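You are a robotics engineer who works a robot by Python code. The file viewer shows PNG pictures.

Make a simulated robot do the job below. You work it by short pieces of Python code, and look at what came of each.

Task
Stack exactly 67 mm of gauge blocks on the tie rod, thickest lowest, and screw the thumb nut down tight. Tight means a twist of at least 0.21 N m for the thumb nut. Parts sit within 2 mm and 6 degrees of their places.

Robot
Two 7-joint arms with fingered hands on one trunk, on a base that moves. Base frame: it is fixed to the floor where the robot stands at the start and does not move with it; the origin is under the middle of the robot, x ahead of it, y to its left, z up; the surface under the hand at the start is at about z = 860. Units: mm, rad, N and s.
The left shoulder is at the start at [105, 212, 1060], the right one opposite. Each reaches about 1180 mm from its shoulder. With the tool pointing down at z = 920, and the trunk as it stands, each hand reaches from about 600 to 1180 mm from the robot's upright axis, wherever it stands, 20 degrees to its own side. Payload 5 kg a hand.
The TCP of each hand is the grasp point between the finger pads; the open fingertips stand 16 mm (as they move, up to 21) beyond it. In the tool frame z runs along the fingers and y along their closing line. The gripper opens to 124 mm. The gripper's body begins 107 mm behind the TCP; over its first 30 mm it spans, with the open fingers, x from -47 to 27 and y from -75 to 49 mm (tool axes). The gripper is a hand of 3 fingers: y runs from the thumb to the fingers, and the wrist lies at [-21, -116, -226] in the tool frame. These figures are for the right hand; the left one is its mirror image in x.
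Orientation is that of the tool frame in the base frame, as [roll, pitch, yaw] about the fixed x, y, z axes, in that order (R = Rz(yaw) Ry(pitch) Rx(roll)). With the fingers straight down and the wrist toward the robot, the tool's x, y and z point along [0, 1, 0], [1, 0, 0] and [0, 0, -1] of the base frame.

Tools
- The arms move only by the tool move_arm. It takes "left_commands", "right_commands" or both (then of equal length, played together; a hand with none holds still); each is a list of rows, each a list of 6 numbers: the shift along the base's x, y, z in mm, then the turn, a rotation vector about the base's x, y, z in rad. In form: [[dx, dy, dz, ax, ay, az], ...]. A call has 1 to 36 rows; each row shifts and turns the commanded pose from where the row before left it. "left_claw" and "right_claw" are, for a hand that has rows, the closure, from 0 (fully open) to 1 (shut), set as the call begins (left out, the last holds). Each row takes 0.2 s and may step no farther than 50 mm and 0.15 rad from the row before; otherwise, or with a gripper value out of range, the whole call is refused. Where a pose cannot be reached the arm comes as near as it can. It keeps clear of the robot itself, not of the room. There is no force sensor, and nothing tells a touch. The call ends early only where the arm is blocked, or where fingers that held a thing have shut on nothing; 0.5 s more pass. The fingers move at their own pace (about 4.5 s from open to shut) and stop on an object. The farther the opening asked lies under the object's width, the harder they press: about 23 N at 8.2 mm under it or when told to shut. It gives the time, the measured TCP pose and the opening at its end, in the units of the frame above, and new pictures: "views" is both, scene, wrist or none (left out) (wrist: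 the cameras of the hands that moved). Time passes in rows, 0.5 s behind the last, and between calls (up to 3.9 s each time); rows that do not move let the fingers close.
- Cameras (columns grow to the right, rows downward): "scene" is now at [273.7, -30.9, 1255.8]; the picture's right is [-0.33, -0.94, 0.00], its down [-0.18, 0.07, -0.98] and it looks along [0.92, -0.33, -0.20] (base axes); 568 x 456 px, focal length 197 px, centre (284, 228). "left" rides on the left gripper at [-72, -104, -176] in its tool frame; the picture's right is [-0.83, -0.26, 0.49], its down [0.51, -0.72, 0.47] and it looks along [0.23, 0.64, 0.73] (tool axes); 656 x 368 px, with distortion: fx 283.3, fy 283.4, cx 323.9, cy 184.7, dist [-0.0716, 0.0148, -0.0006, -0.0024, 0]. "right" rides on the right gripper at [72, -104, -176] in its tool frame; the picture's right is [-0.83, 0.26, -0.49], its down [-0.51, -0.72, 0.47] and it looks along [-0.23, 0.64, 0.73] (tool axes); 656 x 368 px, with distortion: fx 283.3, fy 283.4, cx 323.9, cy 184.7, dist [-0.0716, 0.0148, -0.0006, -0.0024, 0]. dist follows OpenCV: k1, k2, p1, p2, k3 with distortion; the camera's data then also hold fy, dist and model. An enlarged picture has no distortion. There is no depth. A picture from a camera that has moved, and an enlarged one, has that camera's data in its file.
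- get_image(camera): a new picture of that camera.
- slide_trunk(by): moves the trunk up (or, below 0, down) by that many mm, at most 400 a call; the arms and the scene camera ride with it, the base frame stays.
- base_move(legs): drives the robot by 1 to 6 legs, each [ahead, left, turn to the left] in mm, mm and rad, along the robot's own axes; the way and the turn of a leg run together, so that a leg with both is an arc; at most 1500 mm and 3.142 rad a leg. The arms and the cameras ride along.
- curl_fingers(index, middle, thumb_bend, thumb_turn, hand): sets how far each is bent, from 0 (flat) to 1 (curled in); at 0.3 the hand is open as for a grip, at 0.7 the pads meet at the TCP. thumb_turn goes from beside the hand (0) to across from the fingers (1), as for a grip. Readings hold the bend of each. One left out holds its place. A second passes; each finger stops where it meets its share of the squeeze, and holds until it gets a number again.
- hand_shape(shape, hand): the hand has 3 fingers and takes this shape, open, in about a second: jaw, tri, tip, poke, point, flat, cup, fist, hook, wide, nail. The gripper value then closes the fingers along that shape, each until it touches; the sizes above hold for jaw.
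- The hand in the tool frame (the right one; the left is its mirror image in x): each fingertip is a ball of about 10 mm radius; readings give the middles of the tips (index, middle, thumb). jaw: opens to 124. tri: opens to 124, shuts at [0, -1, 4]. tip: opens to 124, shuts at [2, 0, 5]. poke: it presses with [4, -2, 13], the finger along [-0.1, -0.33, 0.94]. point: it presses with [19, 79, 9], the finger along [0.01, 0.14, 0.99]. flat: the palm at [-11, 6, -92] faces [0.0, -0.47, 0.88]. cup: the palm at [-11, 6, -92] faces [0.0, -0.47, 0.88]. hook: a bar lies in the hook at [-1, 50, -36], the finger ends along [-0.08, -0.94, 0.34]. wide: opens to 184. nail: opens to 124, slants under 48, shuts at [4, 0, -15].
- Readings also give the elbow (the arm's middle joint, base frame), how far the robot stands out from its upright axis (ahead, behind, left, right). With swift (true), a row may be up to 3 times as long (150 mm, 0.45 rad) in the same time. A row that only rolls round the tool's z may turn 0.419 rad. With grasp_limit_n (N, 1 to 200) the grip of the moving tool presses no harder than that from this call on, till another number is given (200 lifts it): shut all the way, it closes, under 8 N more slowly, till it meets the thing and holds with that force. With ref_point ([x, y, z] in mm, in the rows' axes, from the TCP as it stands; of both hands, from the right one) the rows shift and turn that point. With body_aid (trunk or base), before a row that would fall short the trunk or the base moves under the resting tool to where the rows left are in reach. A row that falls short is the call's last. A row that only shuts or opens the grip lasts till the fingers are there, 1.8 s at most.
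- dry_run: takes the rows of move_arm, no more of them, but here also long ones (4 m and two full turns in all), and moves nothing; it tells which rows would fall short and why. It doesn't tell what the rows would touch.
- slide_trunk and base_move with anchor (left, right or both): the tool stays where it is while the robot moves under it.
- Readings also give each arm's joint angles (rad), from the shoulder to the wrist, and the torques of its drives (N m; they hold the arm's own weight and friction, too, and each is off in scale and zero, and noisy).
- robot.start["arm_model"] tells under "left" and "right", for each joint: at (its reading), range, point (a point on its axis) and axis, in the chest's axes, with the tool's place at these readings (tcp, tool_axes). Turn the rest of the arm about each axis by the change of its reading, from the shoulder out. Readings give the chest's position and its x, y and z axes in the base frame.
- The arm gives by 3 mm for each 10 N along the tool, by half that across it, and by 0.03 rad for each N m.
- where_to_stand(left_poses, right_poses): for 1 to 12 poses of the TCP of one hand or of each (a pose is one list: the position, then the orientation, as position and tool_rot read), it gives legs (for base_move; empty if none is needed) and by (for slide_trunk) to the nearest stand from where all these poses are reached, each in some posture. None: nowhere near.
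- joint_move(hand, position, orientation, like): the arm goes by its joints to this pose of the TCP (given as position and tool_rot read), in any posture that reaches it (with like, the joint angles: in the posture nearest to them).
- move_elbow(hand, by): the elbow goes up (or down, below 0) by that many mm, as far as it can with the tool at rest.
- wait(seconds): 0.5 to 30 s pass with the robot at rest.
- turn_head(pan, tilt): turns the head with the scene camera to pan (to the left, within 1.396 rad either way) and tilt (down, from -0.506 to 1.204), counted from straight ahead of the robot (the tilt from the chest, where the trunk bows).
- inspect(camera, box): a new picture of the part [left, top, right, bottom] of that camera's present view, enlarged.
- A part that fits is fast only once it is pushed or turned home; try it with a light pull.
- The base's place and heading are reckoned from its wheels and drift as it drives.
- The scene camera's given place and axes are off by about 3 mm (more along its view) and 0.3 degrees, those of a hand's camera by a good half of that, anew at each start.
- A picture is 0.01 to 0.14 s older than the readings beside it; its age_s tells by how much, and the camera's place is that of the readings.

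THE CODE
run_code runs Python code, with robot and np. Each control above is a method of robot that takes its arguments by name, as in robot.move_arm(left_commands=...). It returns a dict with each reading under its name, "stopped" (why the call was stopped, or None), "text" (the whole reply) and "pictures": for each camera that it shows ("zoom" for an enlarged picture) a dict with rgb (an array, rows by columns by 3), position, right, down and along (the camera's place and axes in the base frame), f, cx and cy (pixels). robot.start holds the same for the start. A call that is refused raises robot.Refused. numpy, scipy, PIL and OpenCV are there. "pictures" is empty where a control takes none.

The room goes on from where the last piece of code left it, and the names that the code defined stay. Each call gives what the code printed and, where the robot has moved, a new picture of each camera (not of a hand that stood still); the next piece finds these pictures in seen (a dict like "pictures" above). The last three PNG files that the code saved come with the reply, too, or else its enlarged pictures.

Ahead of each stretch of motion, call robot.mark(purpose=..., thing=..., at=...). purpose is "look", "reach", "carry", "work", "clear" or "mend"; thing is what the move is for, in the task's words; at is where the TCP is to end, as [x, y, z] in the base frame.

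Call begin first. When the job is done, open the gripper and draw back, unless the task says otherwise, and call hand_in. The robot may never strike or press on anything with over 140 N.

Request:
begin()

```text
The code runs in /workdir/runs/start0.
clock: 0.0
left_position: [778.6, -42.6, 1167.6]
left_tool_rot: [3.141, 0.001, 1.572]
left_opening: 123.5
left_shape: jaw
left_bend: [0.3, 0.3, 0.3, 0.97]
left_fingertips: [[-8.8, 70.7, 3.6], [15.5, 71.4, 4.6], [0.3, -72.7, 2.7]]
left_joint angles: [2.29, 0.262, -0.902, 1.606, 0.965, -2.011, 1.011]
left_joint torques: [56.63, 2.06, 11.23, -1.06, -0.89, 0.87, 0.37]
left_elbow: [575.6, 308.5, 1111.2]
right_position: [480.0, -615.5, 1102.8]
right_tool_rot: [-3.141, 0.001, 1.571]
right_opening: 123.8
right_shape: jaw
right_bend: [0.3, 0.3, 0.3, 0.97]
right_fingertips: [[9.3, 70.9, 3.7], [-17.0, 72.5, 5.9], [0.0, -71.7, 1.8]]
right_joint angles: [1.121, 2.56, -0.686, 1.981, -0.499, 0.695, 2.714]
right_joint torques: [4.37, 28.56, 13.68, -15.1, 0.17, -0.89, 0.34]
right_elbow: [-46.2, -496.2, 1420.1]
trunk travel left (down, up): [-248.0, 315.0]
robot x, y, heading: [0.7, 4.7, -0.001]
stands out: [875.0, 300.0, 398.0, 707.0]
chest position: [88.8, 0.1, 1072.9]
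chest axes: [[0.7936, 0.0, -0.6085], [0.0, 1.0, 0.0], [0.6085, 0.0, 0.7936]]
head pan, tilt: [-0.339, 0.197]
at 0 s; pictures: scene, right, left
```

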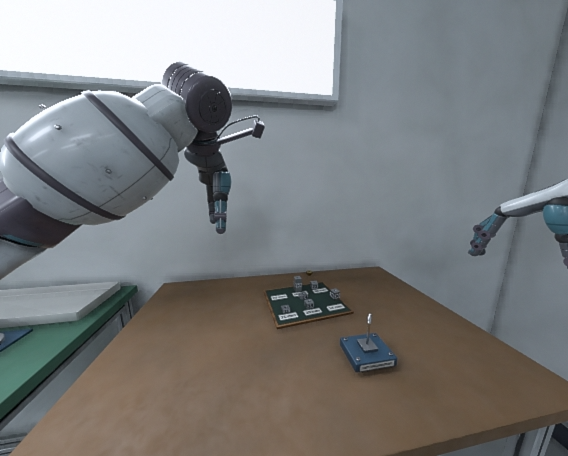

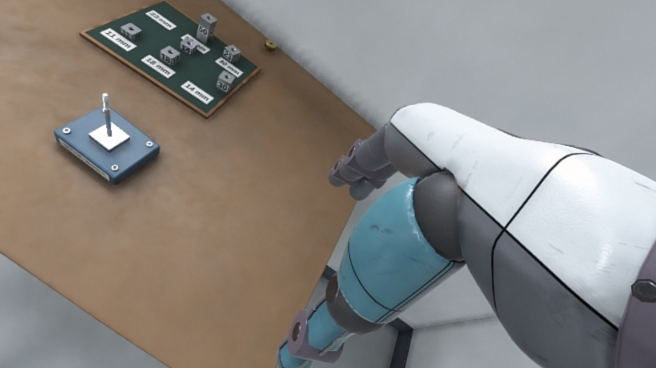

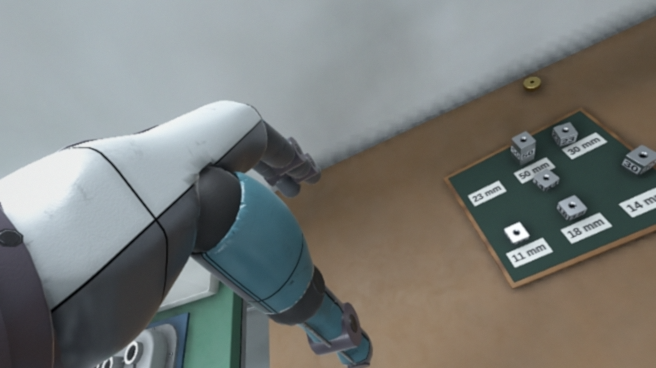

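```python
from PIL import Image
import cv2, json
print(robot.start.keys())
for k,v in robot.start['pictures'].items():
    print(k,{a:b for a,b in v.items() if a!='rgb'})
print(robot.start['arm_model'])
Z={}
def zoom(cam,box,name=None):
    r=robot.inspect(camera=cam,box=box)
    p=r['pictures']['zoom']
    if name:
        Z[name]=p
        Image.fromarray(p['rgb']).save(name+'.png')
    return p
p=zoom('scene',[255,255,365,343],'s_tray')
print({a:b for a,b in p.items() if a!='rgb'},p['rgb'].shape)
p=zoom('left',[455,105,656,265],'l_tray')
print({a:b for a,b in p.items() if a!='rgb'},p['rgb'].shape)
p=zoom('right',[90,0,290,115],'r_tray')
print({a:b for a,b in p.items() if a!='rgb'},p['rgb'].shape)
```

```text
dict_keys(['stopped', 'text', 'clock', 'left_position', 'left_tool_rot', 'left_opening', 'left_shape', 'left_bend', 'left_fingertips', 'left_joint angles', 'left_joint torques', 'left_elbow', 'right_position', 'right_tool_rot', 'right_opening', 'right_shape', 'right_bend', 'right_fingertips', 'right_joint angles', 'right_joint torques', 'right_elbow', 'trunk travel left (down, up)', 'robot x, y, heading', 'stands out', 'chest position', 'chest axes', 'head pan, tilt', 'pictures', 'arm_model'])
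scene {'position': array([ 273.7,  -30.9, 1255.8]), 'right': array([-0.3322, -0.9432,  0.    ]), 'down': array([-0.1847,  0.0651, -0.9806]), 'along': array([ 0.9249, -0.3258, -0.1959]), 'f': 196.7, 'cx': 284.0, 'cy': 228.0, 'age_s': 0.111}
right {'position': array([ 376.2, -543.7, 1278. ]), 'right': array([ 0.2612, -0.8308,  0.4915]), 'down': array([-0.7226, -0.5059, -0.4712]), 'along': array([ 0.6401, -0.2321, -0.7324]), 'f': 283.3, 'cx': 323.9, 'cy': 184.7, 'fy': 283.4, 'dist': array([-0.0716,  0.0148, -0.0006, -0.0024,  0.    ]), 'model': 'radial', 'age_s': 0.107}
left {'position': array([ 674.3, -115.2, 1343.7]), 'right': array([-0.2613, -0.8298, -0.4931]), 'down': array([-0.7218,  0.5071, -0.471 ]), 'along': array([ 0.6409,  0.2329, -0.7314]), 'f': 283.3, 'cx': 323.9, 'cy': 184.7, 'fy': 283.4, 'dist': array([-0.0716,  0.0148, -0.0006, -0.0024,  0.    ]), 'model': 'radial', 'age_s': 0.11}
{'left': {'at': [2.28917, 0.26128, -0.90216, 1.6064, 0.96447, -2.0101, 1.01089], 'range': [[-1.15192, 2.96706], [-0.40143, 2.56563], [-2.56563, 2.56563], [0.03491, 2.51327], [-2.86234, 2.86234], [-2.00713, 2.00713], [-3.00197, 3.00197]], 'point': [[20.0, 127.9, 0.0], [20.0, 211.7, 0.0], [124.4, 248.8, 91.2], [358.8, 308.1, 325.7], [344.8, 208.1, 430.9], [260.4, -22.2, 604.2], [313.4, -22.2, 589.4]], 'axis': [[0.0, -1.0, 0.0], [-0.6581, 0.0, 0.7529], [-0.7273, -0.2584, -0.6358], [0.637, -0.5989, -0.4853], [0.2811, 0.7667, -0.5771], [-0.2268, -0.5313, -0.8163], [-0.9635, 0.0001, 0.2677]], 'slides': [False, False, False, False, False, False, False], 'tcp': [489.5, -43.6, 495.6], 'tool_axes': [[0.0001, 1.0, -0.0001], [0.7936, 0.0, 0.6084], [0.6084, -0.0001, -0.7936]]}, 'right': {'at': [1.12137, 2.56005, -0.68504, 1.98165, -0.49829, 0.69412, 2.71416], 'range': [[-1.15192, 2.96706], [-0.40143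, 2.56563], [-2.56563, 2.56563], [0.03491, 2.51327], [-2.86234, 2.86234], [-2.00713, 2.00713], [-3.00197, 3.00197]], 'point': [[20.0, -128.0, 0.0], [20.0, -211.7, 0.0], [-88.0, -290.6, 52.1], [-316.7, -493.5, 193.3], [-205.6, -556.7, 263.4], [63.5, -636.4, 370.3], [116.5, -636.4, 355.6]], 'axis': [[0.0, -1.0, 0.0], [-0.4345, 0.0, -0.9007], [-0.7526, -0.5494, 0.363], [-0.1082, 0.647, 0.7547], [0.8961, -0.2653, 0.356], [0.1107, 0.91, 0.3996], [0.9637, -0.0001, -0.2669]], 'slides': [False, False, False, False, False, False, False], 'tcp': [292.7, -615.0, 261.9], 'tool_axes': [[0.0001, 1.0, 0.0002], [0.7931, -0.0002, 0.6091], [0.6091, 0.0001, -0.7931]]}}
{'position': array([ 273.7,  -30.9, 1255.8]), 'right': array([-0.3322, -0.9432,  0.    ]), 'down': array([-0.1847,  0.0651, -0.9806]), 'along': array([ 0.9249, -0.3258, -0.1959]), 'f': 1015.9, 'cx': 149.7, 'cy': -138.6, 'age_s': 0.111} (456, 568, 3)
{'position': array([ 674.3, -115.2, 1343.7]), 'right': array([-0.2613, -0.8298, -0.4931]), 'down': array([-0.7218,  0.5071, -0.471 ]), 'along': array([ 0.6409,  0.2329, -0.7314]), 'f': 604.0, 'cx': -133.1, 'cy': 185.0, 'age_s': 0.11} (373, 656, 3)
{'position': array([ 376.2, -543.7, 1278. ]), 'right': array([ 0.2612, -0.8308,  0.4915]), 'down': array([-0.7226, -0.5059, -0.4712]), 'along': array([ 0.6401, -0.2321, -0.7324]), 'f': 835.2, 'cx': 744.0, 'cy': 579.0, 'age_s': 0.107} (373, 656, 3)
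at 0 s; pictures: s_tray.png, l_tray.png, r_tray.png
```

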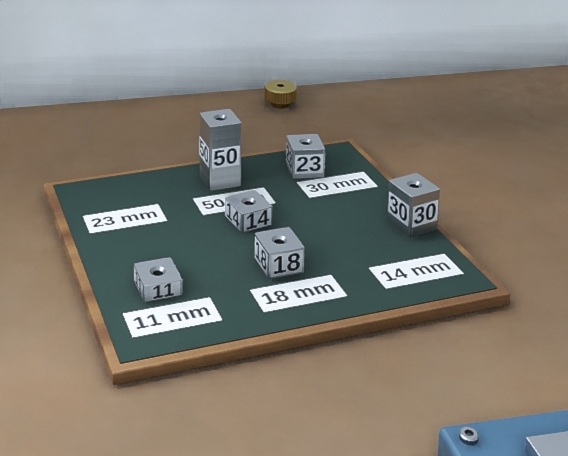

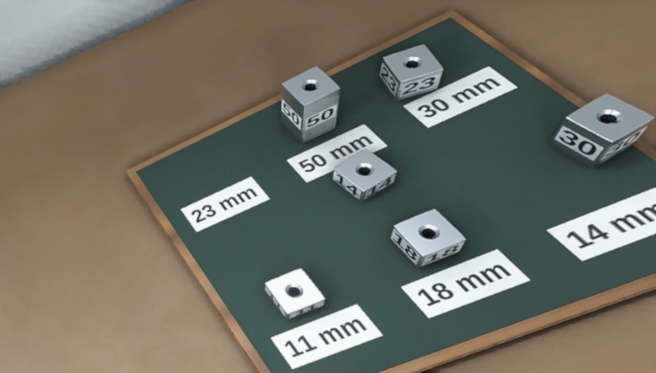

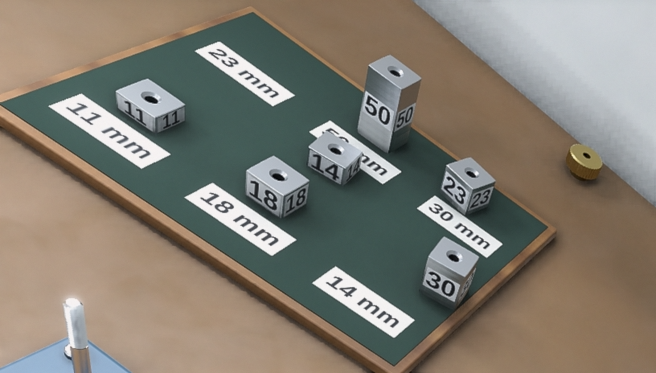

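```python
p=zoom('scene',[325,305,415,377],'s_fix')
p=zoom('right',[40,80,200,190],'r_fix')
p=zoom('left',[500,62,570,102],'l_nut')
```

```text
at 0 s; pictures: s_fix.png, r_fix.png, l_nut.png
```

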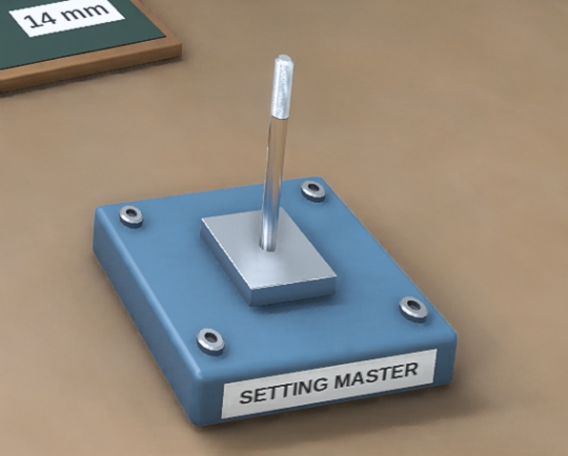

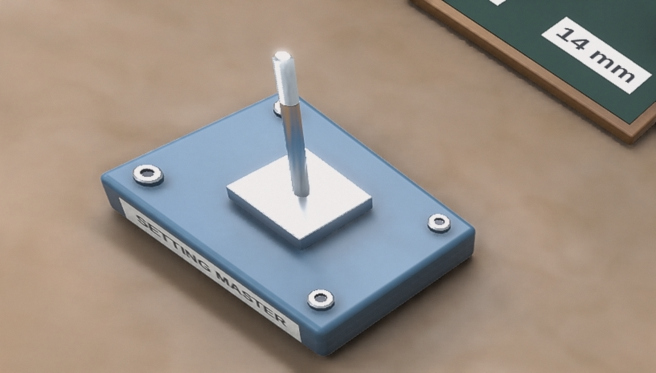

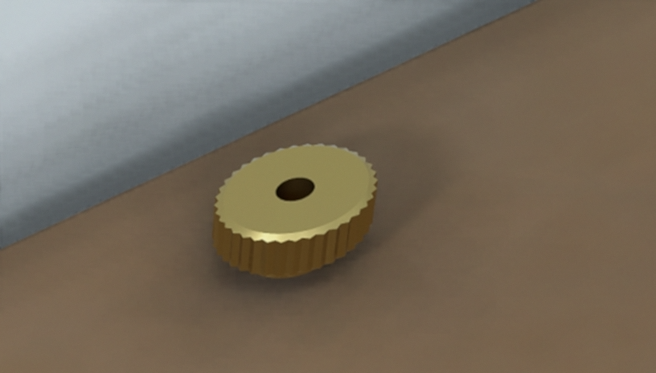

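```python
def ray(p,u,v):
    if 'dist' in p:
        K=np.array([[p['f'],0,p['cx']],[0,p['fy'],p['cy']],[0,0,1]])
        x,y=cv2.undistortPoints(np.array([[[u,v]]],float),K,np.array(p['dist']))[0,0]
    else:
        x=(u-p['cx'])/p['f']; y=(v-p['cy'])/p['f']
    d=x*p['right']+y*p['down']+p['along']
    return np.array(p['position'],float), d/np.linalg.norm(d)
def proj(p,X):
    X=np.atleast_2d(np.array(X,float))-p['position']
    x=X@p['right']/(X@p['along']); y=X@p['down']/(X@p['along'])
    if 'dist' in p:
        k1,k2,p1,p2,k3=p['dist']; r2=x*x+y*y
        s=1+k1*r2+k2*r2*r2
        x,y=x*s+2*p1*x*y+p2*(r2+2*x*x), y*s+p1*(r2+2*y*y)+2*p2*x*y
    return np.squeeze(np.stack([x*p['f']+p['cx'],y*p.get('fy',p['f'])+p['cy']],1))
def tri(obs):
    A=np.zeros((3,3));b=np.zeros(3);rs=[]
    for p,u,v in obs:
        o,d=ray(p,u,v);M=np.eye(3)-np.outer(d,d);A+=M;b+=M@o;rs.append((o,M))
    X=np.linalg.solve(A,b)
    return X,[round(float(np.linalg.norm(M@(X-o))),2) for o,M in rs]
def onz(p,u,v,z):
    o,d=ray(p,u,v);return o+d*(z-o[2])/d[2]
np.set_printoptions(precision=3,suppress=True,linewidth=160)
pts={'30':[(415,183),(608,115),(453,256)],'23':[(305,140),(412,63),(470,171)],'14':[(249,201),(365,169),(335,149)],'18':[(280,238),(429,232),(277,175)],'50':[(221,117),(310,86),(396,72)],'11':[(158,271),(295,291),(150,98)]}
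P={}
for k,(a,b,c) in pts.items():
    P[k],e=tri([(Z['s_tray'],*a),(Z['l_tray'],*b),(Z['r_tray'],*c)]);print(k,P[k],e)
P['nut'],e=tri([(Z['s_tray'],280.5,85.5),(Z['l_nut'],294.5,188.5),(Z['r_tray'],587,155)]);print(P['nut'],e)
for n,a,b in [('tip',(284,57),(282,55)),('foot',(268,248),(301,192)),('c1',(201,219),(307,148)),('c2',(250,289),(227,187)),('c3',(337,276),(300,239)),('c4',(284,208),(373,198)),('thr',(280,116),(289,101))]:
    P[n],e=tri([(Z['s_fix'],*a),(Z['r_fix'],*b)]);print(n,P[n],e)
```

```text
30 [ 813.089 -410.416  901.331] [4.56, 3.48, 2.85]
23 [ 903.611 -375.651  895.496] [4.59, 3.57, 2.84]
14 [ 855.681 -307.473  885.073] [3.66, 2.65, 2.63]
18 [ 800.833 -303.48   889.333] [3.94, 2.94, 2.82]
50 [ 911.734 -310.02   921.117] [4.33, 3.6, 2.7]
11 [ 805.386 -223.081  881.45 ] [3.07, 2.07, 2.52]
[1030.501 -418.899  880.398] [4.65, 3.99, 2.49]
tip [ 589.017 -352.56   972.18 ] [1.6, 1.6]
foot [ 588.61  -352.869  892.525] [1.12, 1.12]
c1 [ 609.495 -339.704  891.343] [1.53, 1.53]
c2 [ 575.605 -333.426  891.767] [1.43, 1.43]
c3 [ 569.449 -366.897  892.848] [1.0, 1.0]
c4 [ 602.373 -373.089  892.907] [1.21, 1.21]
thr [ 588.832 -352.871  948.325] [1.27, 1.27]
at 0 s; pictures: none, as the robot has not moved
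```

```python
S0=robot.start['pictures']
def zoom_at(cam,X,name,mag=6,pic=None):
    pic=pic or robot.get_image(camera=cam)['pictures'][cam]
    H,W=pic['rgb'].shape[:2]
    u,v=proj(pic,X); w=W/mag/2;h=H/mag/2
    u=min(max(u,w),W-w);v=min(max(v,h),H-h)
    r=robot.inspect(camera=cam,box=[int(round(u-w)),int(round(v-h)),int(round(u+w)),int(round(v+h))])
    Z[name]=r['pictures']['zoom'];return Z[name]
def save(name,img): Image.fromarray(np.ascontiguousarray(img)).save(name+'.png')
for k in ['30','23','14','nut']:
    for c in ['scene','left','right']:
        zoom_at(c,P[k]-[0,0,10],c[0]+k,mag=18 if c=='scene' else 9)
for k in ['30','23','14']:
    ims=[Z[c+k]['rgb'] for c in 'slr']
    print([i.shape for i in ims])
    ims=[np.pad(i,((0,max(0,460-i.shape[0])),(0,660-i.shape[1]),(0,0)))[:460] for i in ims]
    save('m'+k,np.hstack(ims))
for uv in [(163,284),(380,267),(568,380),(568,413),(400,456),(14,456)]:
    print(onz(S0['scene'],*uv,860))
for uv in [(656,17),(330,166)]: print(onz(S0['left'],*uv,860))
```

```text
[(456, 568, 3), (373, 656, 3), (373, 656, 3)]
[(456, 568, 3), (373, 656, 3), (373, 656, 3)]
[(456, 568, 3), (373, 656, 3), (373, 656, 3)]
[1170.708  196.498  860.   ]
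[1010.034 -814.97   860.   ]
[ 399.262 -710.437  860.   ]
[ 369.82  -606.593  860.   ]
[ 426.64  -270.475  860.   ]
[620.272 279.298 860.   ]
[1024.966 -647.346  860.   ]
[1138.932    8.317  860.   ]
at 0 s; pictures: m30.png, m23.png, m14.png
```

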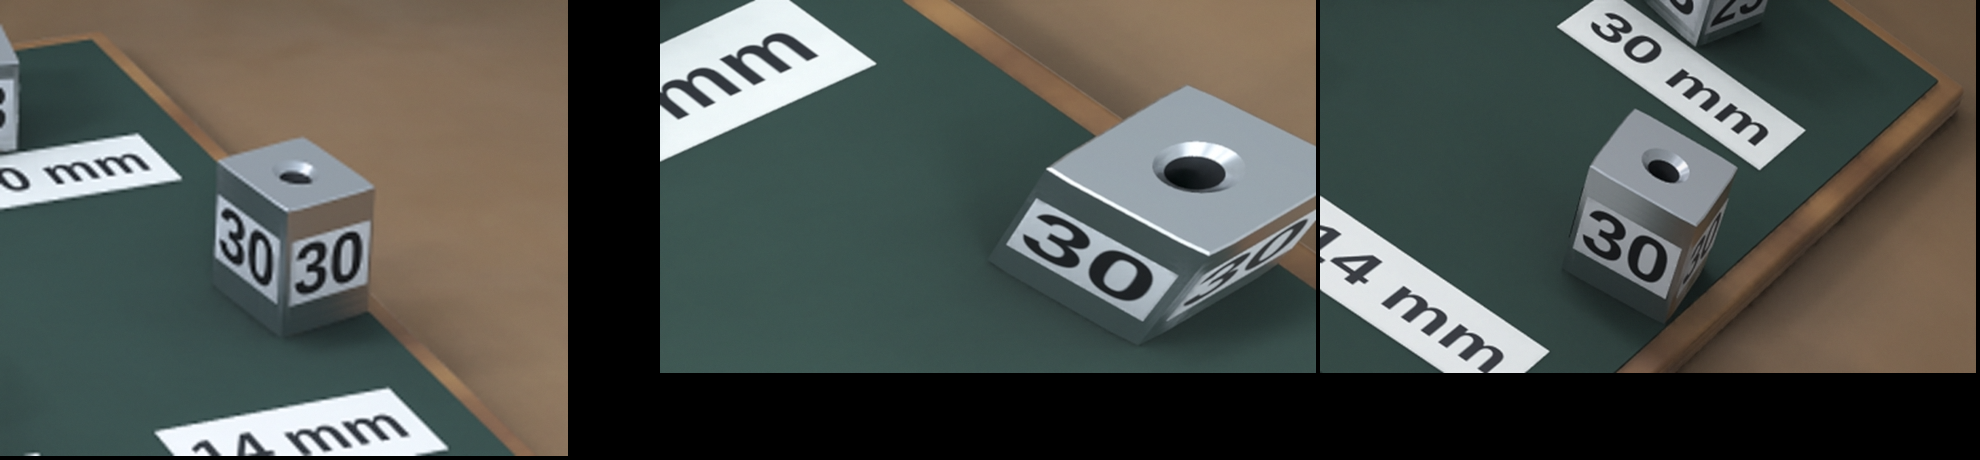

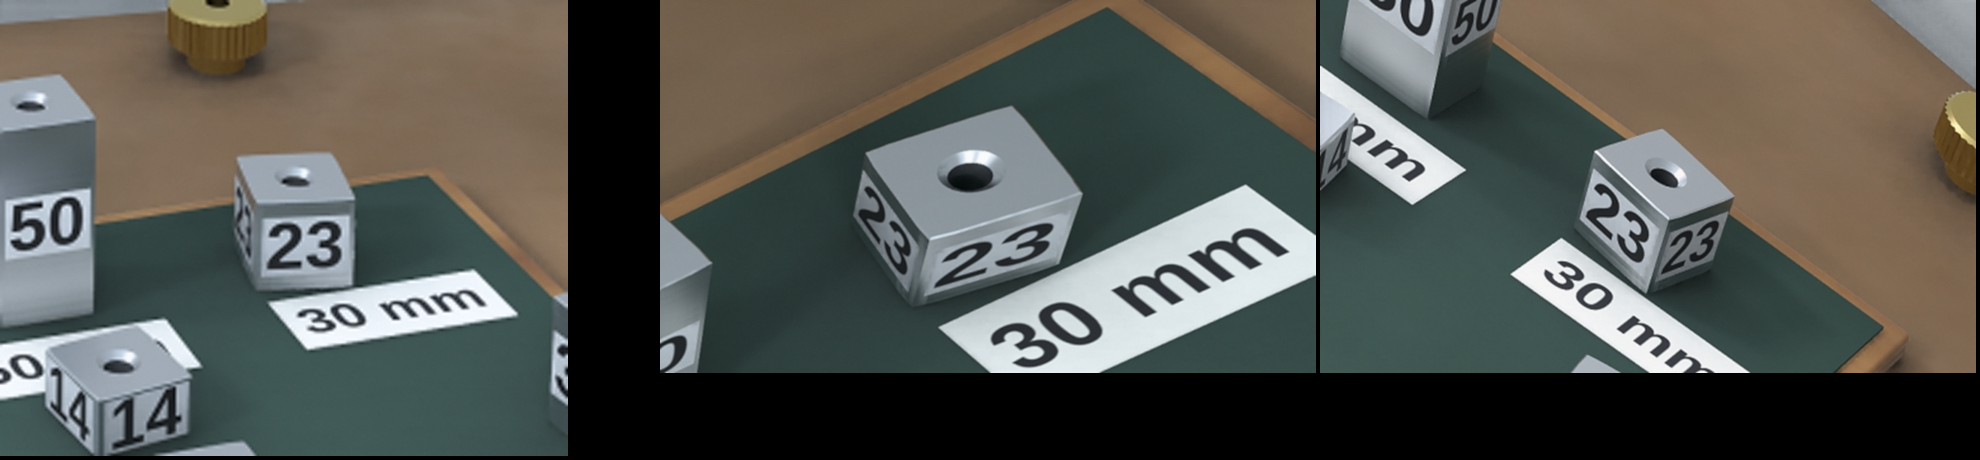

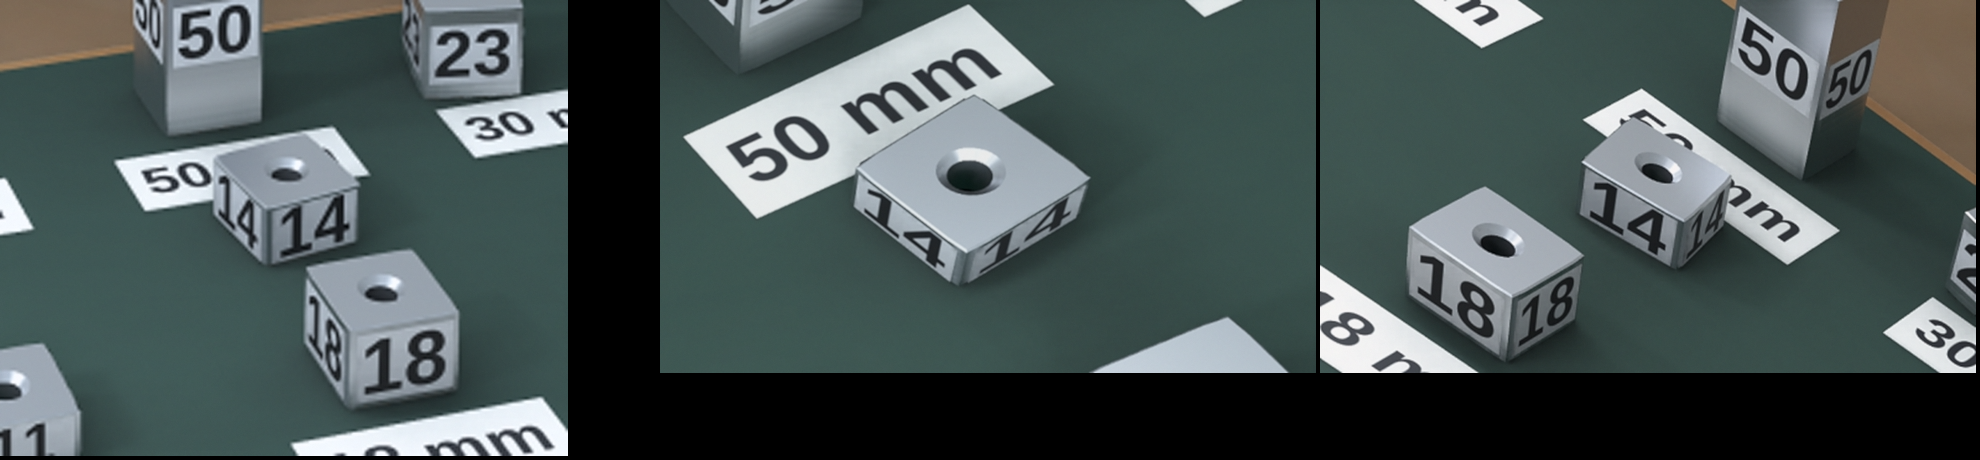

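```python
from scipy.optimize import least_squares
from scipy.spatial.transform import Rotation as Rot
def corr(p,c):
    # c: 3 shift (camera axes, mm) + 3 rotvec (camera axes)
    R=np.stack([p['right'],p['down'],p['along']],1)
    U,_,Vt=np.linalg.svd(R);R=U@Vt
    q=dict(p);q['position']=p['position']+R@c[:3]
    R2=R@Rot.from_rotvec(c[3:]).as_matrix()
    q['right'],q['down'],q['along']=R2.T
    return q
OB={ # (sx,sy,top?) -> uv
's30':{(1,1,1):(218,159),(1,-1,1):(304,138),(-1,-1,1):(374,185),(-1,1,1):(287,211),(-1,1,0):(285,337),(-1,-1,0):(368,310),(1,1,0):(213,283),(0,0,1):(295,173)},
'l30':{(1,1,1):(387,168),(1,-1,1):(528,85),(-1,1,1):(547,253),(0,0,1):(539,167),(1,1,0):(329,259),(-1,1,0):(480,346)},
'r30':{(1,1,1):(314,109),(1,-1,1):(417,167),(-1,-1,1):(375,224),(-1,1,1):(271,165),(0,0,1):(346,166),(-1,1,0):(243,266),(-1,-1,0):(344,323)},
's23':{(1,1,1):(236,155),(1,-1,1):(333,153),(-1,-1,1):(355,199),(-1,1,1):(252,203),(0,0,1):(294,177),(-1,1,0):(253,290),(-1,-1,0):(352,286)},
'l23':{(1,1,1):(207,152),(1,-1,1):(352,106),(-1,-1,1):(422,193),(-1,1,1):(270,237),(0,0,1):(311,171),(-1,1,0):(256,305),(-1,-1,0):(403,263),(1,1,0):(193,215)},
'r23':{(1,1,1):(343,129),(1,-1,1):(413,197),(-1,-1,1):(345,225),(-1,1,1):(275,157),(0,0,1):(346,174),(-1,-1,0):(329,293),(-1,1,0):(257,226),(1,-1,0):(393,263)},
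's14':{(1,1,1):(213,155),(1,-1,1):(302,134),(-1,-1,1):(358,181),(-1,1,1):(268,204),(0,0,1):(286,168),(-1,1,0):(270,265),(-1,-1,0):(357,241)},
'l14':{(1,1,1):(197,171),(1,-1,1):(315,96),(-1,-1,1):(430,178),(-1,1,1):(304,251),(0,0,1):(311,171),(-1,1,0):(299,286)},
'r14':{(1,1,1):(314,117),(1,-1,1):(412,172),(-1,-1,1):(362,221),(-1,1,1):(262,164),(0,0,1):(338,168),(-1,-1,0):(357,269),(-1,1,0):(260,212)}}
FREE={'tip':[('s_fix',284,57),('r_fix',282,55)],'c1':[('s_fix',201,219),('r_fix',307,148)],'c2':[('s_fix',250,289),('r_fix',227,187)],'c3':[('s_fix',337,276),('r_fix',300,239)],'c4':[('s_fix',284,208),('r_fix',373,198)],
'nut':[('s_tray',280.5,85.5),('l_nut',294.5,188.5),('r_tray',587,155)]}
for k in ['18','50','11']: FREE[k]=[(n,*uv) for n,uv in zip(['s_tray','l_tray','r_tray'],pts[k])]
fk=list(FREE)
def corner(b,w,z0,h,s):
    c,sn=np.cos(b[2]),np.sin(b[2])
    return np.array([b[0]+w/2*(c*s[0]-sn*s[1]),b[1]+w/2*(sn*s[0]+c*s[1]),z0+h*s[2]])
def res(x):
    C={'s':x[0:6],'l':x[6:12],'r':x[12:18]};w,z0=x[18:20]
    B={k:x[20+3*i:23+3*i] for i,k in enumerate(['30','23','14'])}
    r=[]
    for n,o in OB.items():
        q=corr(Z[n],C[n[0]])
        for s,uv in o.items(): r+=list((proj(q,corner(B[n[1:]],w,z0,float(n[1:]),s))-uv)/1.3)
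    for i,k in enumerate(fk):
        for n,u,v in FREE[k]: r+=list((proj(corr(Z[n],C[n[0]]),x[29+3*i:32+3*i])-[u,v])/1.3)
    r+=list(C['s']/[2,2,4,.004,.004,.004])+list(C['l']/[1.2,1.2,2,.0025,.0025,.0025])+list(C['r']/[1.2,1.2,2,.0025,.0025,.0025])
    return np.array(r)
x0=np.r_[np.zeros(18),24,870,P['30'][:2],0,P['23'][:2],-.3,P['14'][:2],0,np.concatenate([P[k] for k in fk])]
sol=least_squares(res,x0,x_scale='jac');x=sol.x
sd=np.sqrt(np.diag(np.linalg.inv(sol.jac.T@sol.jac)))
print(np.sqrt(np.mean(sol.fun**2)));print(x[:18].reshape(3,6)*[1,1,1,57.3,57.3,57.3]);print(x[18:20],sd[18:23]);print(x[20:29].reshape(3,3)*[1,1,57.3])
for i,k in enumerate(fk):print(k,x[29+3*i:32+3*i],sd[29+3*i:32+3*i])
CAL={'scene':x[0:6].copy(),'left':x[6:12].copy(),'right':x[12:18].copy()}
for c in ['scene','right']:
    zoom_at(c,P['tip']-[0,0,12],c[0]+'tip',mag=18)
    zoom_at(c,P['nut']-[0,0,8],c[0]+'nut',mag=36 if c=='scene' else 24)
def row(names):
    ims=[Z[n]['rgb'] if isinstance(n,str) else n for n in names]
    return np.hstack([np.pad(i,((0,max(0,460-i.shape[0])),(0,660-i.shape[1]),(0,0)))[:460] for i in ims])
save('a',row(['stip','rtip']));save('b',row(['snut','rnut']))
```

```text
1.168560316733099
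[[-2.27   5.884  1.508 -0.147 -0.072  0.155]
 [-1.262 -0.963 -1.727  0.069 -0.227  0.01 ]
 [ 1.179  0.833 -1.466 -0.027 -0.086  0.068]]
[ 23.769 864.512] [0.09  1.659 1.643 1.091 0.004]
[[ 816.761 -410.184    5.674]
 [ 909.586 -376.312  -15.066]
 [ 860.176 -306.087    5.737]]
tip [ 591.215 -349.074  965.465] [1.286 0.99  1.48 ]
c1 [ 611.753 -336.226  884.045] [1.357 1.021 1.675]
c2 [ 577.403 -329.71   884.724] [1.304 1.008 1.651]
c3 [ 571.429 -363.602  885.161] [1.302 1.014 1.667]
c4 [ 604.852 -370.024  885.028] [1.355 1.028 1.69 ]
nut [1037.967 -418.842  873.002] [2.412 1.455 1.996]
18 [ 804.08  -301.902  883.58 ] [1.697 1.126 1.772]
50 [ 916.751 -308.851  915.174] [2.034 1.22  1.781]
11 [ 808.275 -220.753  876.004] [1.714 1.153 1.78 ]
at 0 s; pictures: a.png, b.png
```

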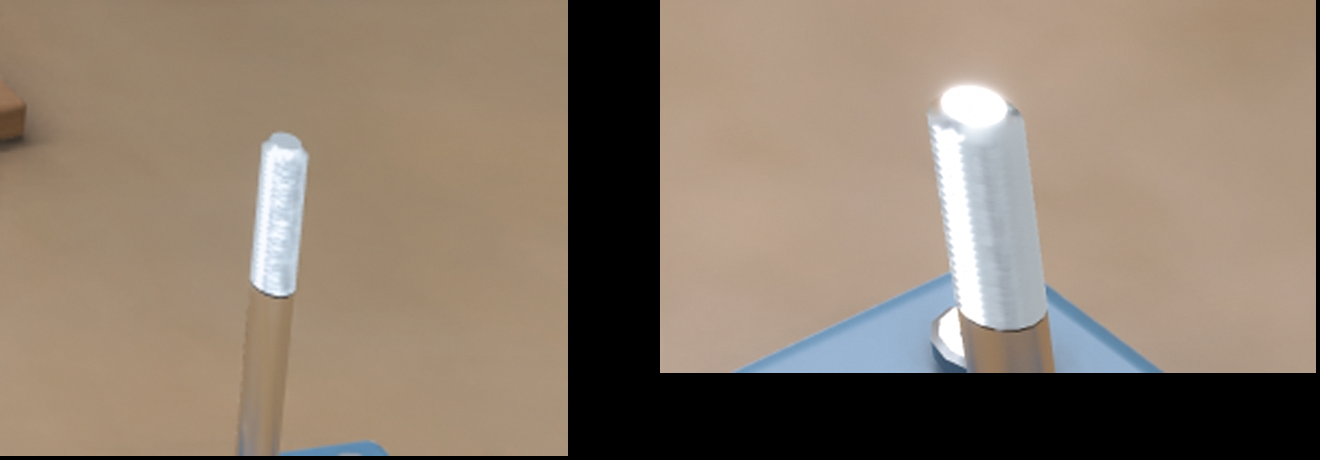

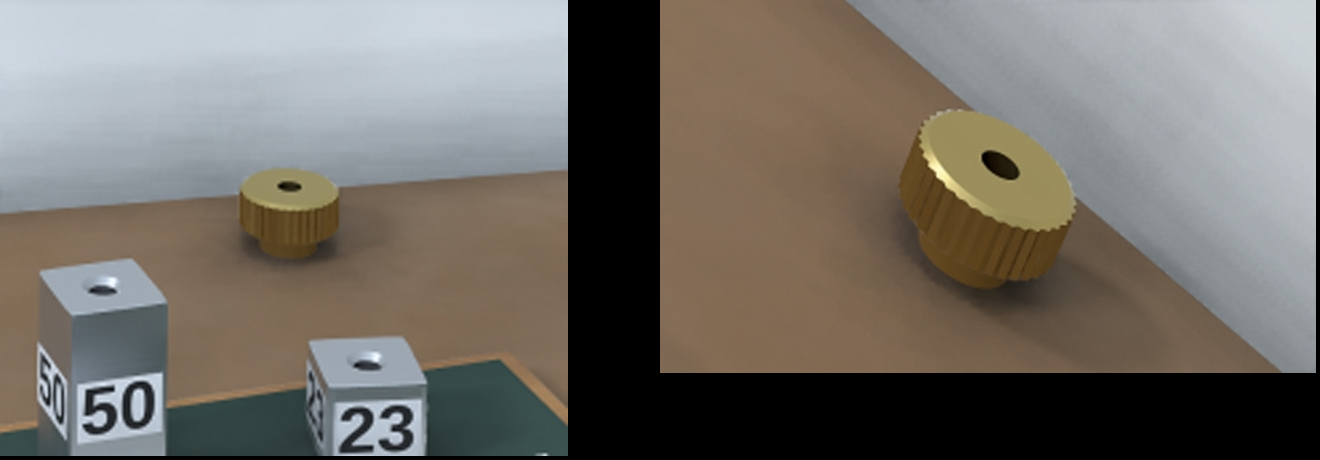

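```python
def C(n): return corr(Z[n],CAL[{'s':'scene','l':'left','r':'right'}[n[0]]])
Xn,e=tri([(C('snut'),289.5,186.5),(C('rnut'),340.5,165),(C('l_nut'),294.5,188.5)]);print(Xn,e)
Xt,e=tri([(C('stip'),285,141),(C('rtip'),314,105)]);print(Xt,e)
def circ(c,r,n=72,R=np.eye(3)):
    t=np.linspace(0,2*np.pi,n);return np.array(c)+(np.stack([r*np.cos(t),r*np.sin(t),0*t],1))@R.T
def draw(p,curves,scale=2,col=(255,0,0)):
    im=cv2.resize(np.ascontiguousarray(p['rgb']),None,fx=scale,fy=scale,interpolation=cv2.INTER_CUBIC)
    for cu in curves:
        uv=(np.atleast_2d(proj(p,cu)))*scale
        if len(uv)==1: cv2.drawMarker(im,tuple(int(a) for a in uv[0]),col,cv2.MARKER_CROSS,10,1)
        else: cv2.polylines(im,[np.round(uv*16).astype(np.int32)],False,col,1,cv2.LINE_AA,4)
    return im
cu=[circ(Xn,3),circ(Xn-[0,0,.8],12),circ(Xn-[0,0,10],12),circ(Xn-[0,0,16],7)]
save('a',draw(C('rnut'),cu));save('b',draw(C('snut'),cu))
save('c',draw(C('rtip'),[circ(Xt,2),circ(Xt-[0,0,1.5],3),circ(Xt-[0,0,23],3)]))
for n,uvs in [('rnut',[(188,0),(622,372)]),('snut',[(0,213),(568,171)]),('l_nut',[(0,250),(540,0)])]:
    for uv in uvs: print(n,onz(C(n),*uv,858))
for nm,rows in [('30',[[337,205,-215,0,0,0.1]]),('nut',[[558,197,-225,0,0,-0.17]]),('rod',[[111,266,-190,0,0,-0.18]])]:
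    print(nm,robot.dry_run(right_commands=rows)['text'])
```

```text
[1037.614 -419.102  873.223] [0.52, 0.13, 0.46]
[ 591.252 -349.197  965.155] [0.17, 0.17]
rnut [1077.375 -376.56   858.   ]
rnut [1060.361 -473.666  858.   ]
snut [1080.463 -346.988  858.   ]
snut [1050.368 -520.067  858.   ]
l_nut [1078.811 -380.267  858.   ]
l_nut [1060.026 -490.723  858.   ]
30 right hand would fall short: row 1 (row 1: joint 2, 7 at its end (1 is at the shoulder); short by 51.0 mm and 0.017 rad; another posture of the arm reaches the last pose; with body_aid the robot looks for a place from which the rows are in reach)
right fingertips at the last pose, as now bent (base frame): [[887.0, -394.0, 883.0], [891.0, -419.0, 882.0], [746.0, -417.0, 885.0]]
nut right hand would fall short: row 1 (row 1: joint 2, 7 at its end (1 is at the shoulder); short by 341.0 mm and 0.105 rad; another posture of the arm reaches the last pose; with body_aid the robot looks for a place from which the rows are in reach)
right fingertips at the last pose, as now bent (base frame): [[1110.0, -421.0, 873.0], [1107.0, -446.0, 872.0], [968.0, -406.0, 875.0]]
rod right hand would fall short: row 1 (row 1: joint 2, 7 at its end (1 is at the shoulder); short by 248.0 mm and 0.14 rad; another posture of the arm reaches the last pose; with body_aid the robot looks for a place from which the rows are in reach)
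right fingertips at the last pose, as now bent (base frame): [[663.0, -353.0, 908.0], [660.0, -378.0, 907.0], [521.0, -336.0, 910.0]]
at 0 s; pictures: scene, a.png, b.png, c.png
```

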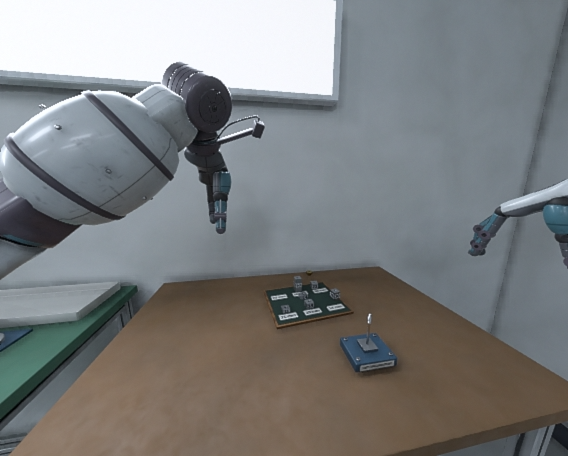

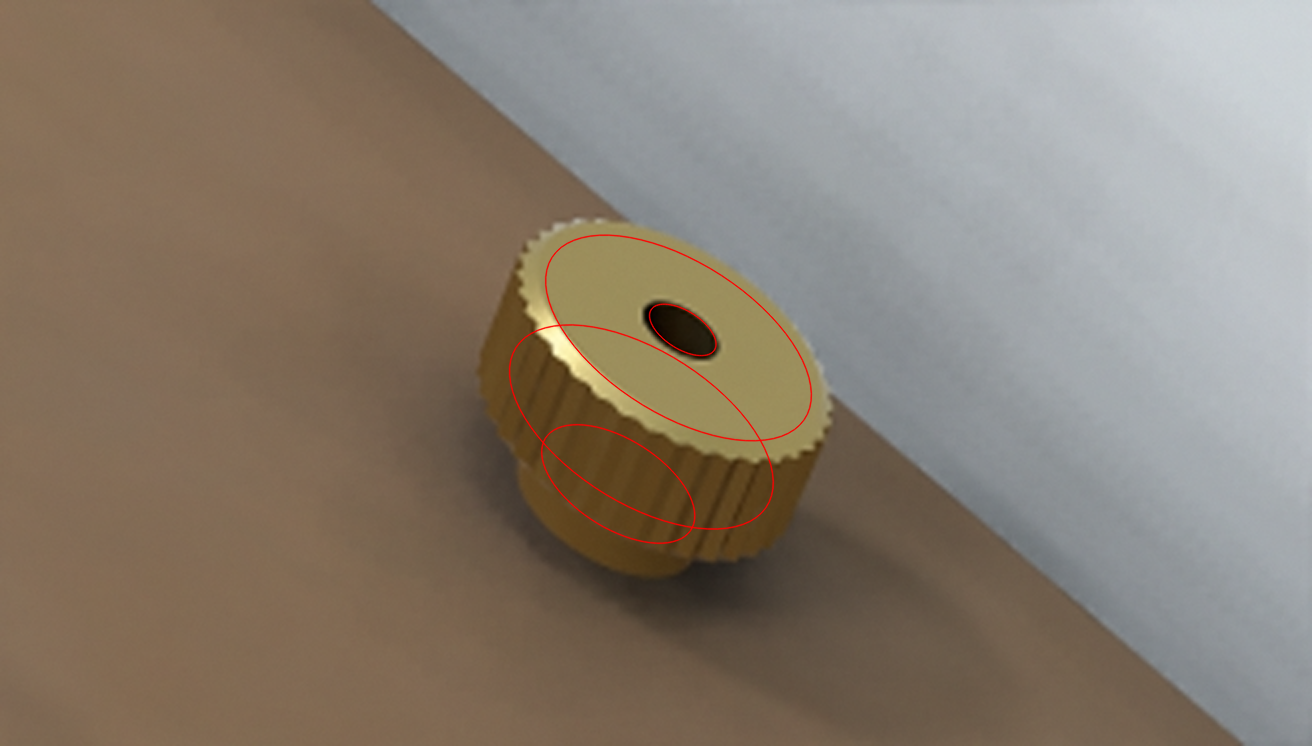

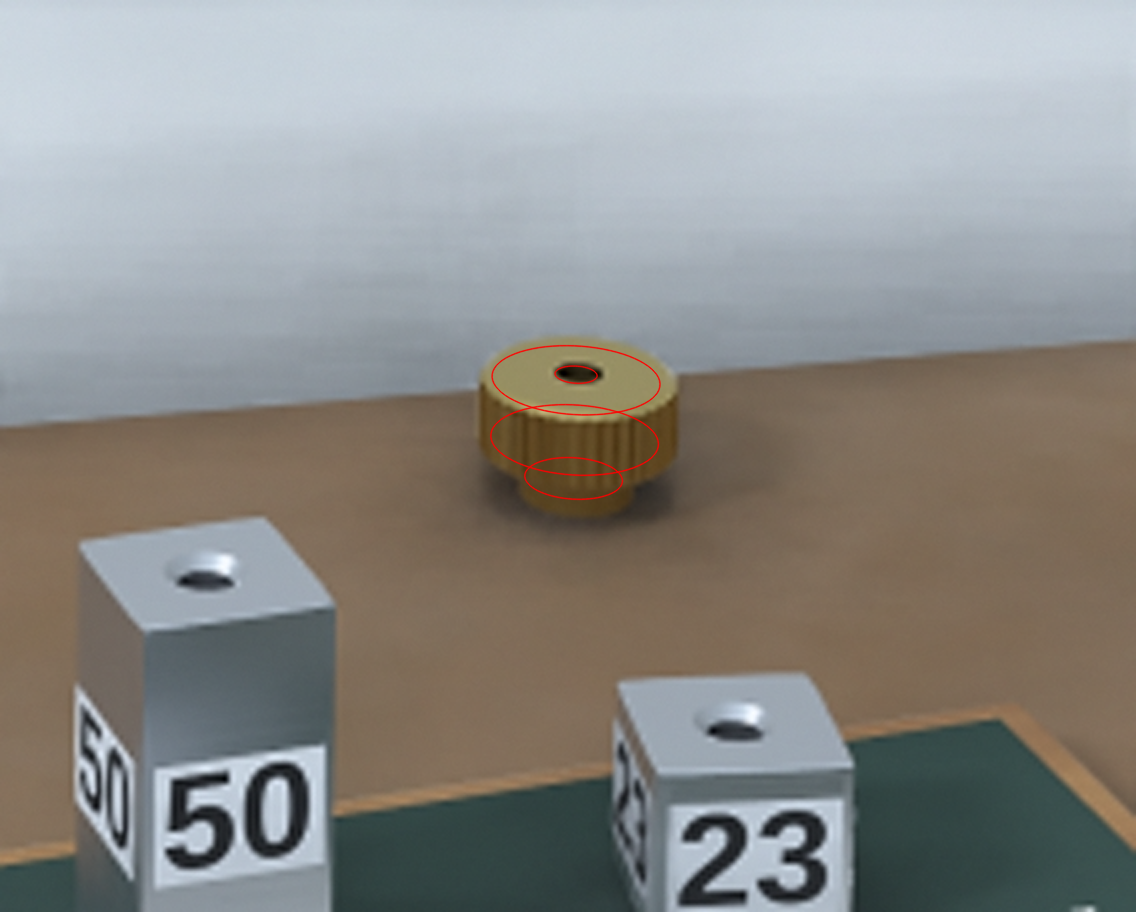

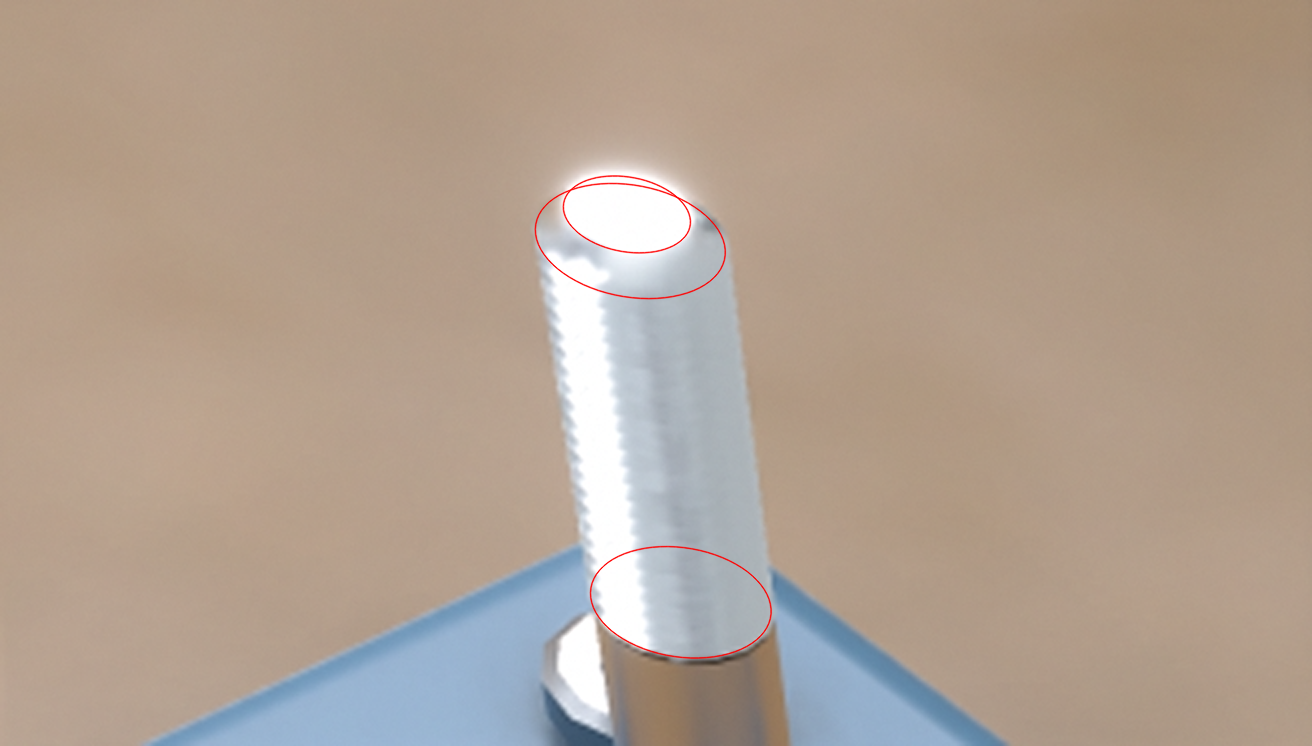

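```python
AM=robot.start['arm_model']
CH_p=np.array(robot.start['chest position']);CH_R=np.array(robot.start['chest axes']).T
def fk_(q,side='right',chp=None,chR=None):
    chp=CH_p if chp is None else chp; chR=CH_R if chR is None else chR
    m=AM[side];R=np.eye(3);t=np.zeros(3);pts=[];axs=[]
    for i in range(7):
        a=np.array(m['axis'][i]);a/=np.linalg.norm(a);p=np.array(m['point'][i])
        pts.append(R@p+t);axs.append(R@a)
        Ri=cv2.Rodrigues(a*(q[i]-m['at'][i]))[0]
        t=R@(p-Ri@p)+t;R=R@Ri
    T=np.array(m['tool_axes']).T
    return chp+chR@(R@np.array(m['tcp'])+t),chR@R@T,chp+np.array(pts)@chR.T,np.array(axs)@chR.T
for s in ['left','right']:
    p,R,pp,ax=fk_(robot.start[s+'_joint angles'],s);print(p,R,pp,ax,sep='\n')
def Rdown(psi): # heading of tool y
    return Rot.from_euler('xyz',[np.pi,0,np.pi/2+psi]).as_matrix()
LIM=np.array(AM['right']['range'])
def ik(p,R,q0,side='right',it=60,margin=0.03,**kw):
    q=np.array(q0,float)
    for _ in range(it):
        pc,Rc,pp,ax=fk_(q,side,**kw)
        e=np.r_[(p-pc)/300,cv2.Rodrigues(R@Rc.T)[0].ravel()]
        if np.linalg.norm(e)<1e-4: return q,True
        J=np.vstack([np.cross(ax,pc-pp).T/300,ax.T])
        free=np.ones(7,bool)
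        for _ in range(3):
            Jf=J*free
            dq=Jf.T@np.linalg.solve(Jf@Jf.T+1e-4*np.eye(6),e)
            bad=((q<=LIM[:,0]+margin+1e-9)&(dq<0))|((q>=LIM[:,1]-margin-1e-9)&(dq>0))
            if not bad.any():break
            free&=~bad
        n=np.abs(dq).max()
        if n>.4:dq*=.4/n
        q=np.clip(q+dq,LIM[:,0]+margin,LIM[:,1]-margin)
    return q,False
rng=np.random.default_rng(0)
def allik(p,R,side='right',n=60,**kw):
    out=[]
    for _ in range(n):
        q,ok=ik(np.array(p,float),R,rng.uniform(LIM[:,0],LIM[:,1]),side,**kw)
        if ok and all(np.abs(q-o).max()>.3 for o in out): out.append(q)
    return sorted(out,key=lambda q:(q[5]>0,q[1]))
for nm,p,psi in [('30',[817,-410,885],.1),('rod',[591,-349,960],-.18)]:
    print(nm)
    for q in allik(p,Rdown(psi)): print(q,fk_(q)[2][3])
```

```text
[ 778.853  -42.8   1168.854]
[[-0.001  1.    -0.   ]
 [ 1.     0.001  0.   ]
 [ 0.    -0.    -1.   ]]
[[ 104.672  128.    1060.73 ]
 [ 104.672  211.8   1060.73 ]
 [ 242.985  249.    1069.692]
 [ 571.618  308.541 1113.433]
 [ 624.565  208.621 1205.501]
 [ 663.153  -21.585 1394.479]
 [ 696.197  -21.536 1350.475]]
[[ 0.    -1.     0.   ]
 [-0.065  0.     0.998]
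 [-0.964 -0.259 -0.063]
 [ 0.211 -0.599 -0.772]
 [-0.128  0.766 -0.629]
 [-0.676 -0.532 -0.51 ]
 [-0.602 -0.001  0.799]]
[ 480.056 -615.524 1102.261]
[[ 0.001  1.    -0.001]
 [ 1.    -0.001 -0.   ]
 [-0.    -0.001 -1.   ]]
[[ 104.672 -127.9   1060.73 ]
 [ 104.672 -211.6   1060.73 ]
 [  50.707 -290.506 1167.811]
 [ -44.784 -493.442 1419.035]
 [  85.964 -556.787 1406.989]
 [ 364.443 -636.788 1327.932]
 [ 397.494 -636.82  1283.967]]
[[ 0.    -1.     0.   ]
 [-0.893  0.    -0.45 ]
 [-0.376 -0.549  0.746]
 [ 0.374  0.647  0.665]
 [ 0.927 -0.266 -0.263]
 [ 0.332  0.91   0.249]
 [ 0.601 -0.001 -0.799]]
30
[ 2.717 -0.364  2.096  1.754 -1.287 -1.099 -1.587] [ 517.036  -70.37  1261.135]
[ 1.4    0.444  0.105  1.754  0.514 -1.884 -0.076] [ 422.89  -420.508  768.756]
[ 1.63   1.051 -0.658  1.754  1.087 -1.389  0.391] [ 333.242 -615.84   940.34 ]
[ 2.648  1.172 -2.005  1.754  1.394 -0.93   0.561] [ 307.79  -639.715 1135.612]
[ 1.975  1.173 -1.146  1.754  1.223 -1.197  0.479] [ 317.156 -639.953 1021.857]
[-1.122  1.962  1.938  1.754  1.235 -1.179  0.486] [ 315.986 -641.18  1029.938]
[-0.483  1.972  1.122  1.754  1.398 -0.925  0.562] [ 307.749 -639.353 1137.724]
[-0.173  2.081  0.685  1.754  1.521 -0.74   0.59 ] [ 309.789 -618.093 1211.839]
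[ 0.064  2.409  0.166  1.754  1.912 -0.358  0.483] [ 334.235 -527.204 1339.738]
[ 1.711 -0.224  0.782  1.754  2.719  1.922  2.225] [ 528.233 -129.919  850.781]
[ 2.932 -0.196  2.4    1.754  1.674  0.817  1.487] [ 482.148 -142.056 1348.531]
[ 1.414  0.353  0.183  1.754 -2.734  1.927  2.972] [ 437.902 -383.28   761.333]
[ 1.461  0.87  -0.332  1.754 -2.212  1.575 -2.868] [ 357.286 -569.718  865.572]
[ 1.657  1.067 -0.7    1.754 -2.039  1.369 -2.74 ] [ 331.215 -619.364  948.683]
[ 2.927  1.084 -2.392  1.754 -1.643  0.773 -2.555] [ 308.975 -622.999 1199.141]
[-0.503  1.969  1.149  1.754 -1.75   0.934 -2.582] [ 307.847 -639.986 1133.848]
[ 0.025  2.295  0.3    1.754 -1.397  0.479 -2.58 ] [ 323.526 -562.797 1303.446]
[ 0.08   2.536  0.04   1.754 -0.909  0.237 -2.884] [ 348.63  -482.918 1372.216]
rod
[ 1.346  1.099 -0.166  2.373  1.083 -1.911  0.921] [ 273.976 -635.02   911.744]
[ 2.775  1.441 -1.807  2.373  1.264 -1.446  1.115] [ 191.47  -681.413 1104.161]
[-0.385  1.701  1.354  2.373  1.263 -1.448  1.114] [ 191.808 -681.44  1103.109]
[-1.047  1.713  2.055  2.373  1.236 -1.538  1.084] [ 205.174 -680.666 1064.485]
[ 0.16   1.748  0.767  2.373  1.29  -1.351  1.144] [ 179.058 -678.068 1144.476]
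[ 0.627  2.077  0.14   2.373  1.37  -0.982  1.242] [ 146.642 -627.694 1295.782]
[ 0.646  2.47  -0.076  2.373  1.429 -0.566  1.344] [ 143.529 -511.607 1433.07 ]
[ 2.148  1.432 -1.143  2.373 -1.903  1.53  -2.054] [ 203.95  -680.892 1068.022]
[ 2.936  1.434 -1.978  2.373 -1.871  1.422 -2.019] [ 188.319 -680.961 1114.093]
[ 2.549  1.444 -1.569  2.373 -1.886  1.475 -2.036] [ 195.738 -681.606 1091.478]
[-1.122  1.719  2.136  2.373 -1.909  1.551 -2.062] [ 207.207 -680.238 1059.064]
[ 0.019  1.728  0.922  2.373 -1.86   1.383 -2.007] [ 183.155 -679.655 1130.757]
[ 0.517  1.894  0.336  2.373 -1.81   1.178 -1.949] [ 160.537 -661.523 1217.542]
[ 0.638  2.536 -0.105  2.373 -1.708  0.496 -1.778] [ 146.534 -487.224 1451.155]
at 0 s; pictures: none, as the robot has not moved
```

```python
zoom('scene',[170,160,270,240],'a1');zoom('scene',[455,170,568,275],'a2')
zoom('right',[310,110,440,215],'a3');zoom('right',[250,270,420,368],'a4')
zoom('scene',[90,265,190,345],'a5');zoom('right',[190,0,400,140],'a6')
save('a',row(['a1','a2']));save('b',row(['a3','a4']));save('c',row(['a5','a6']))
```

```text
at 0 s; pictures: a.png, b.png, c.png
```

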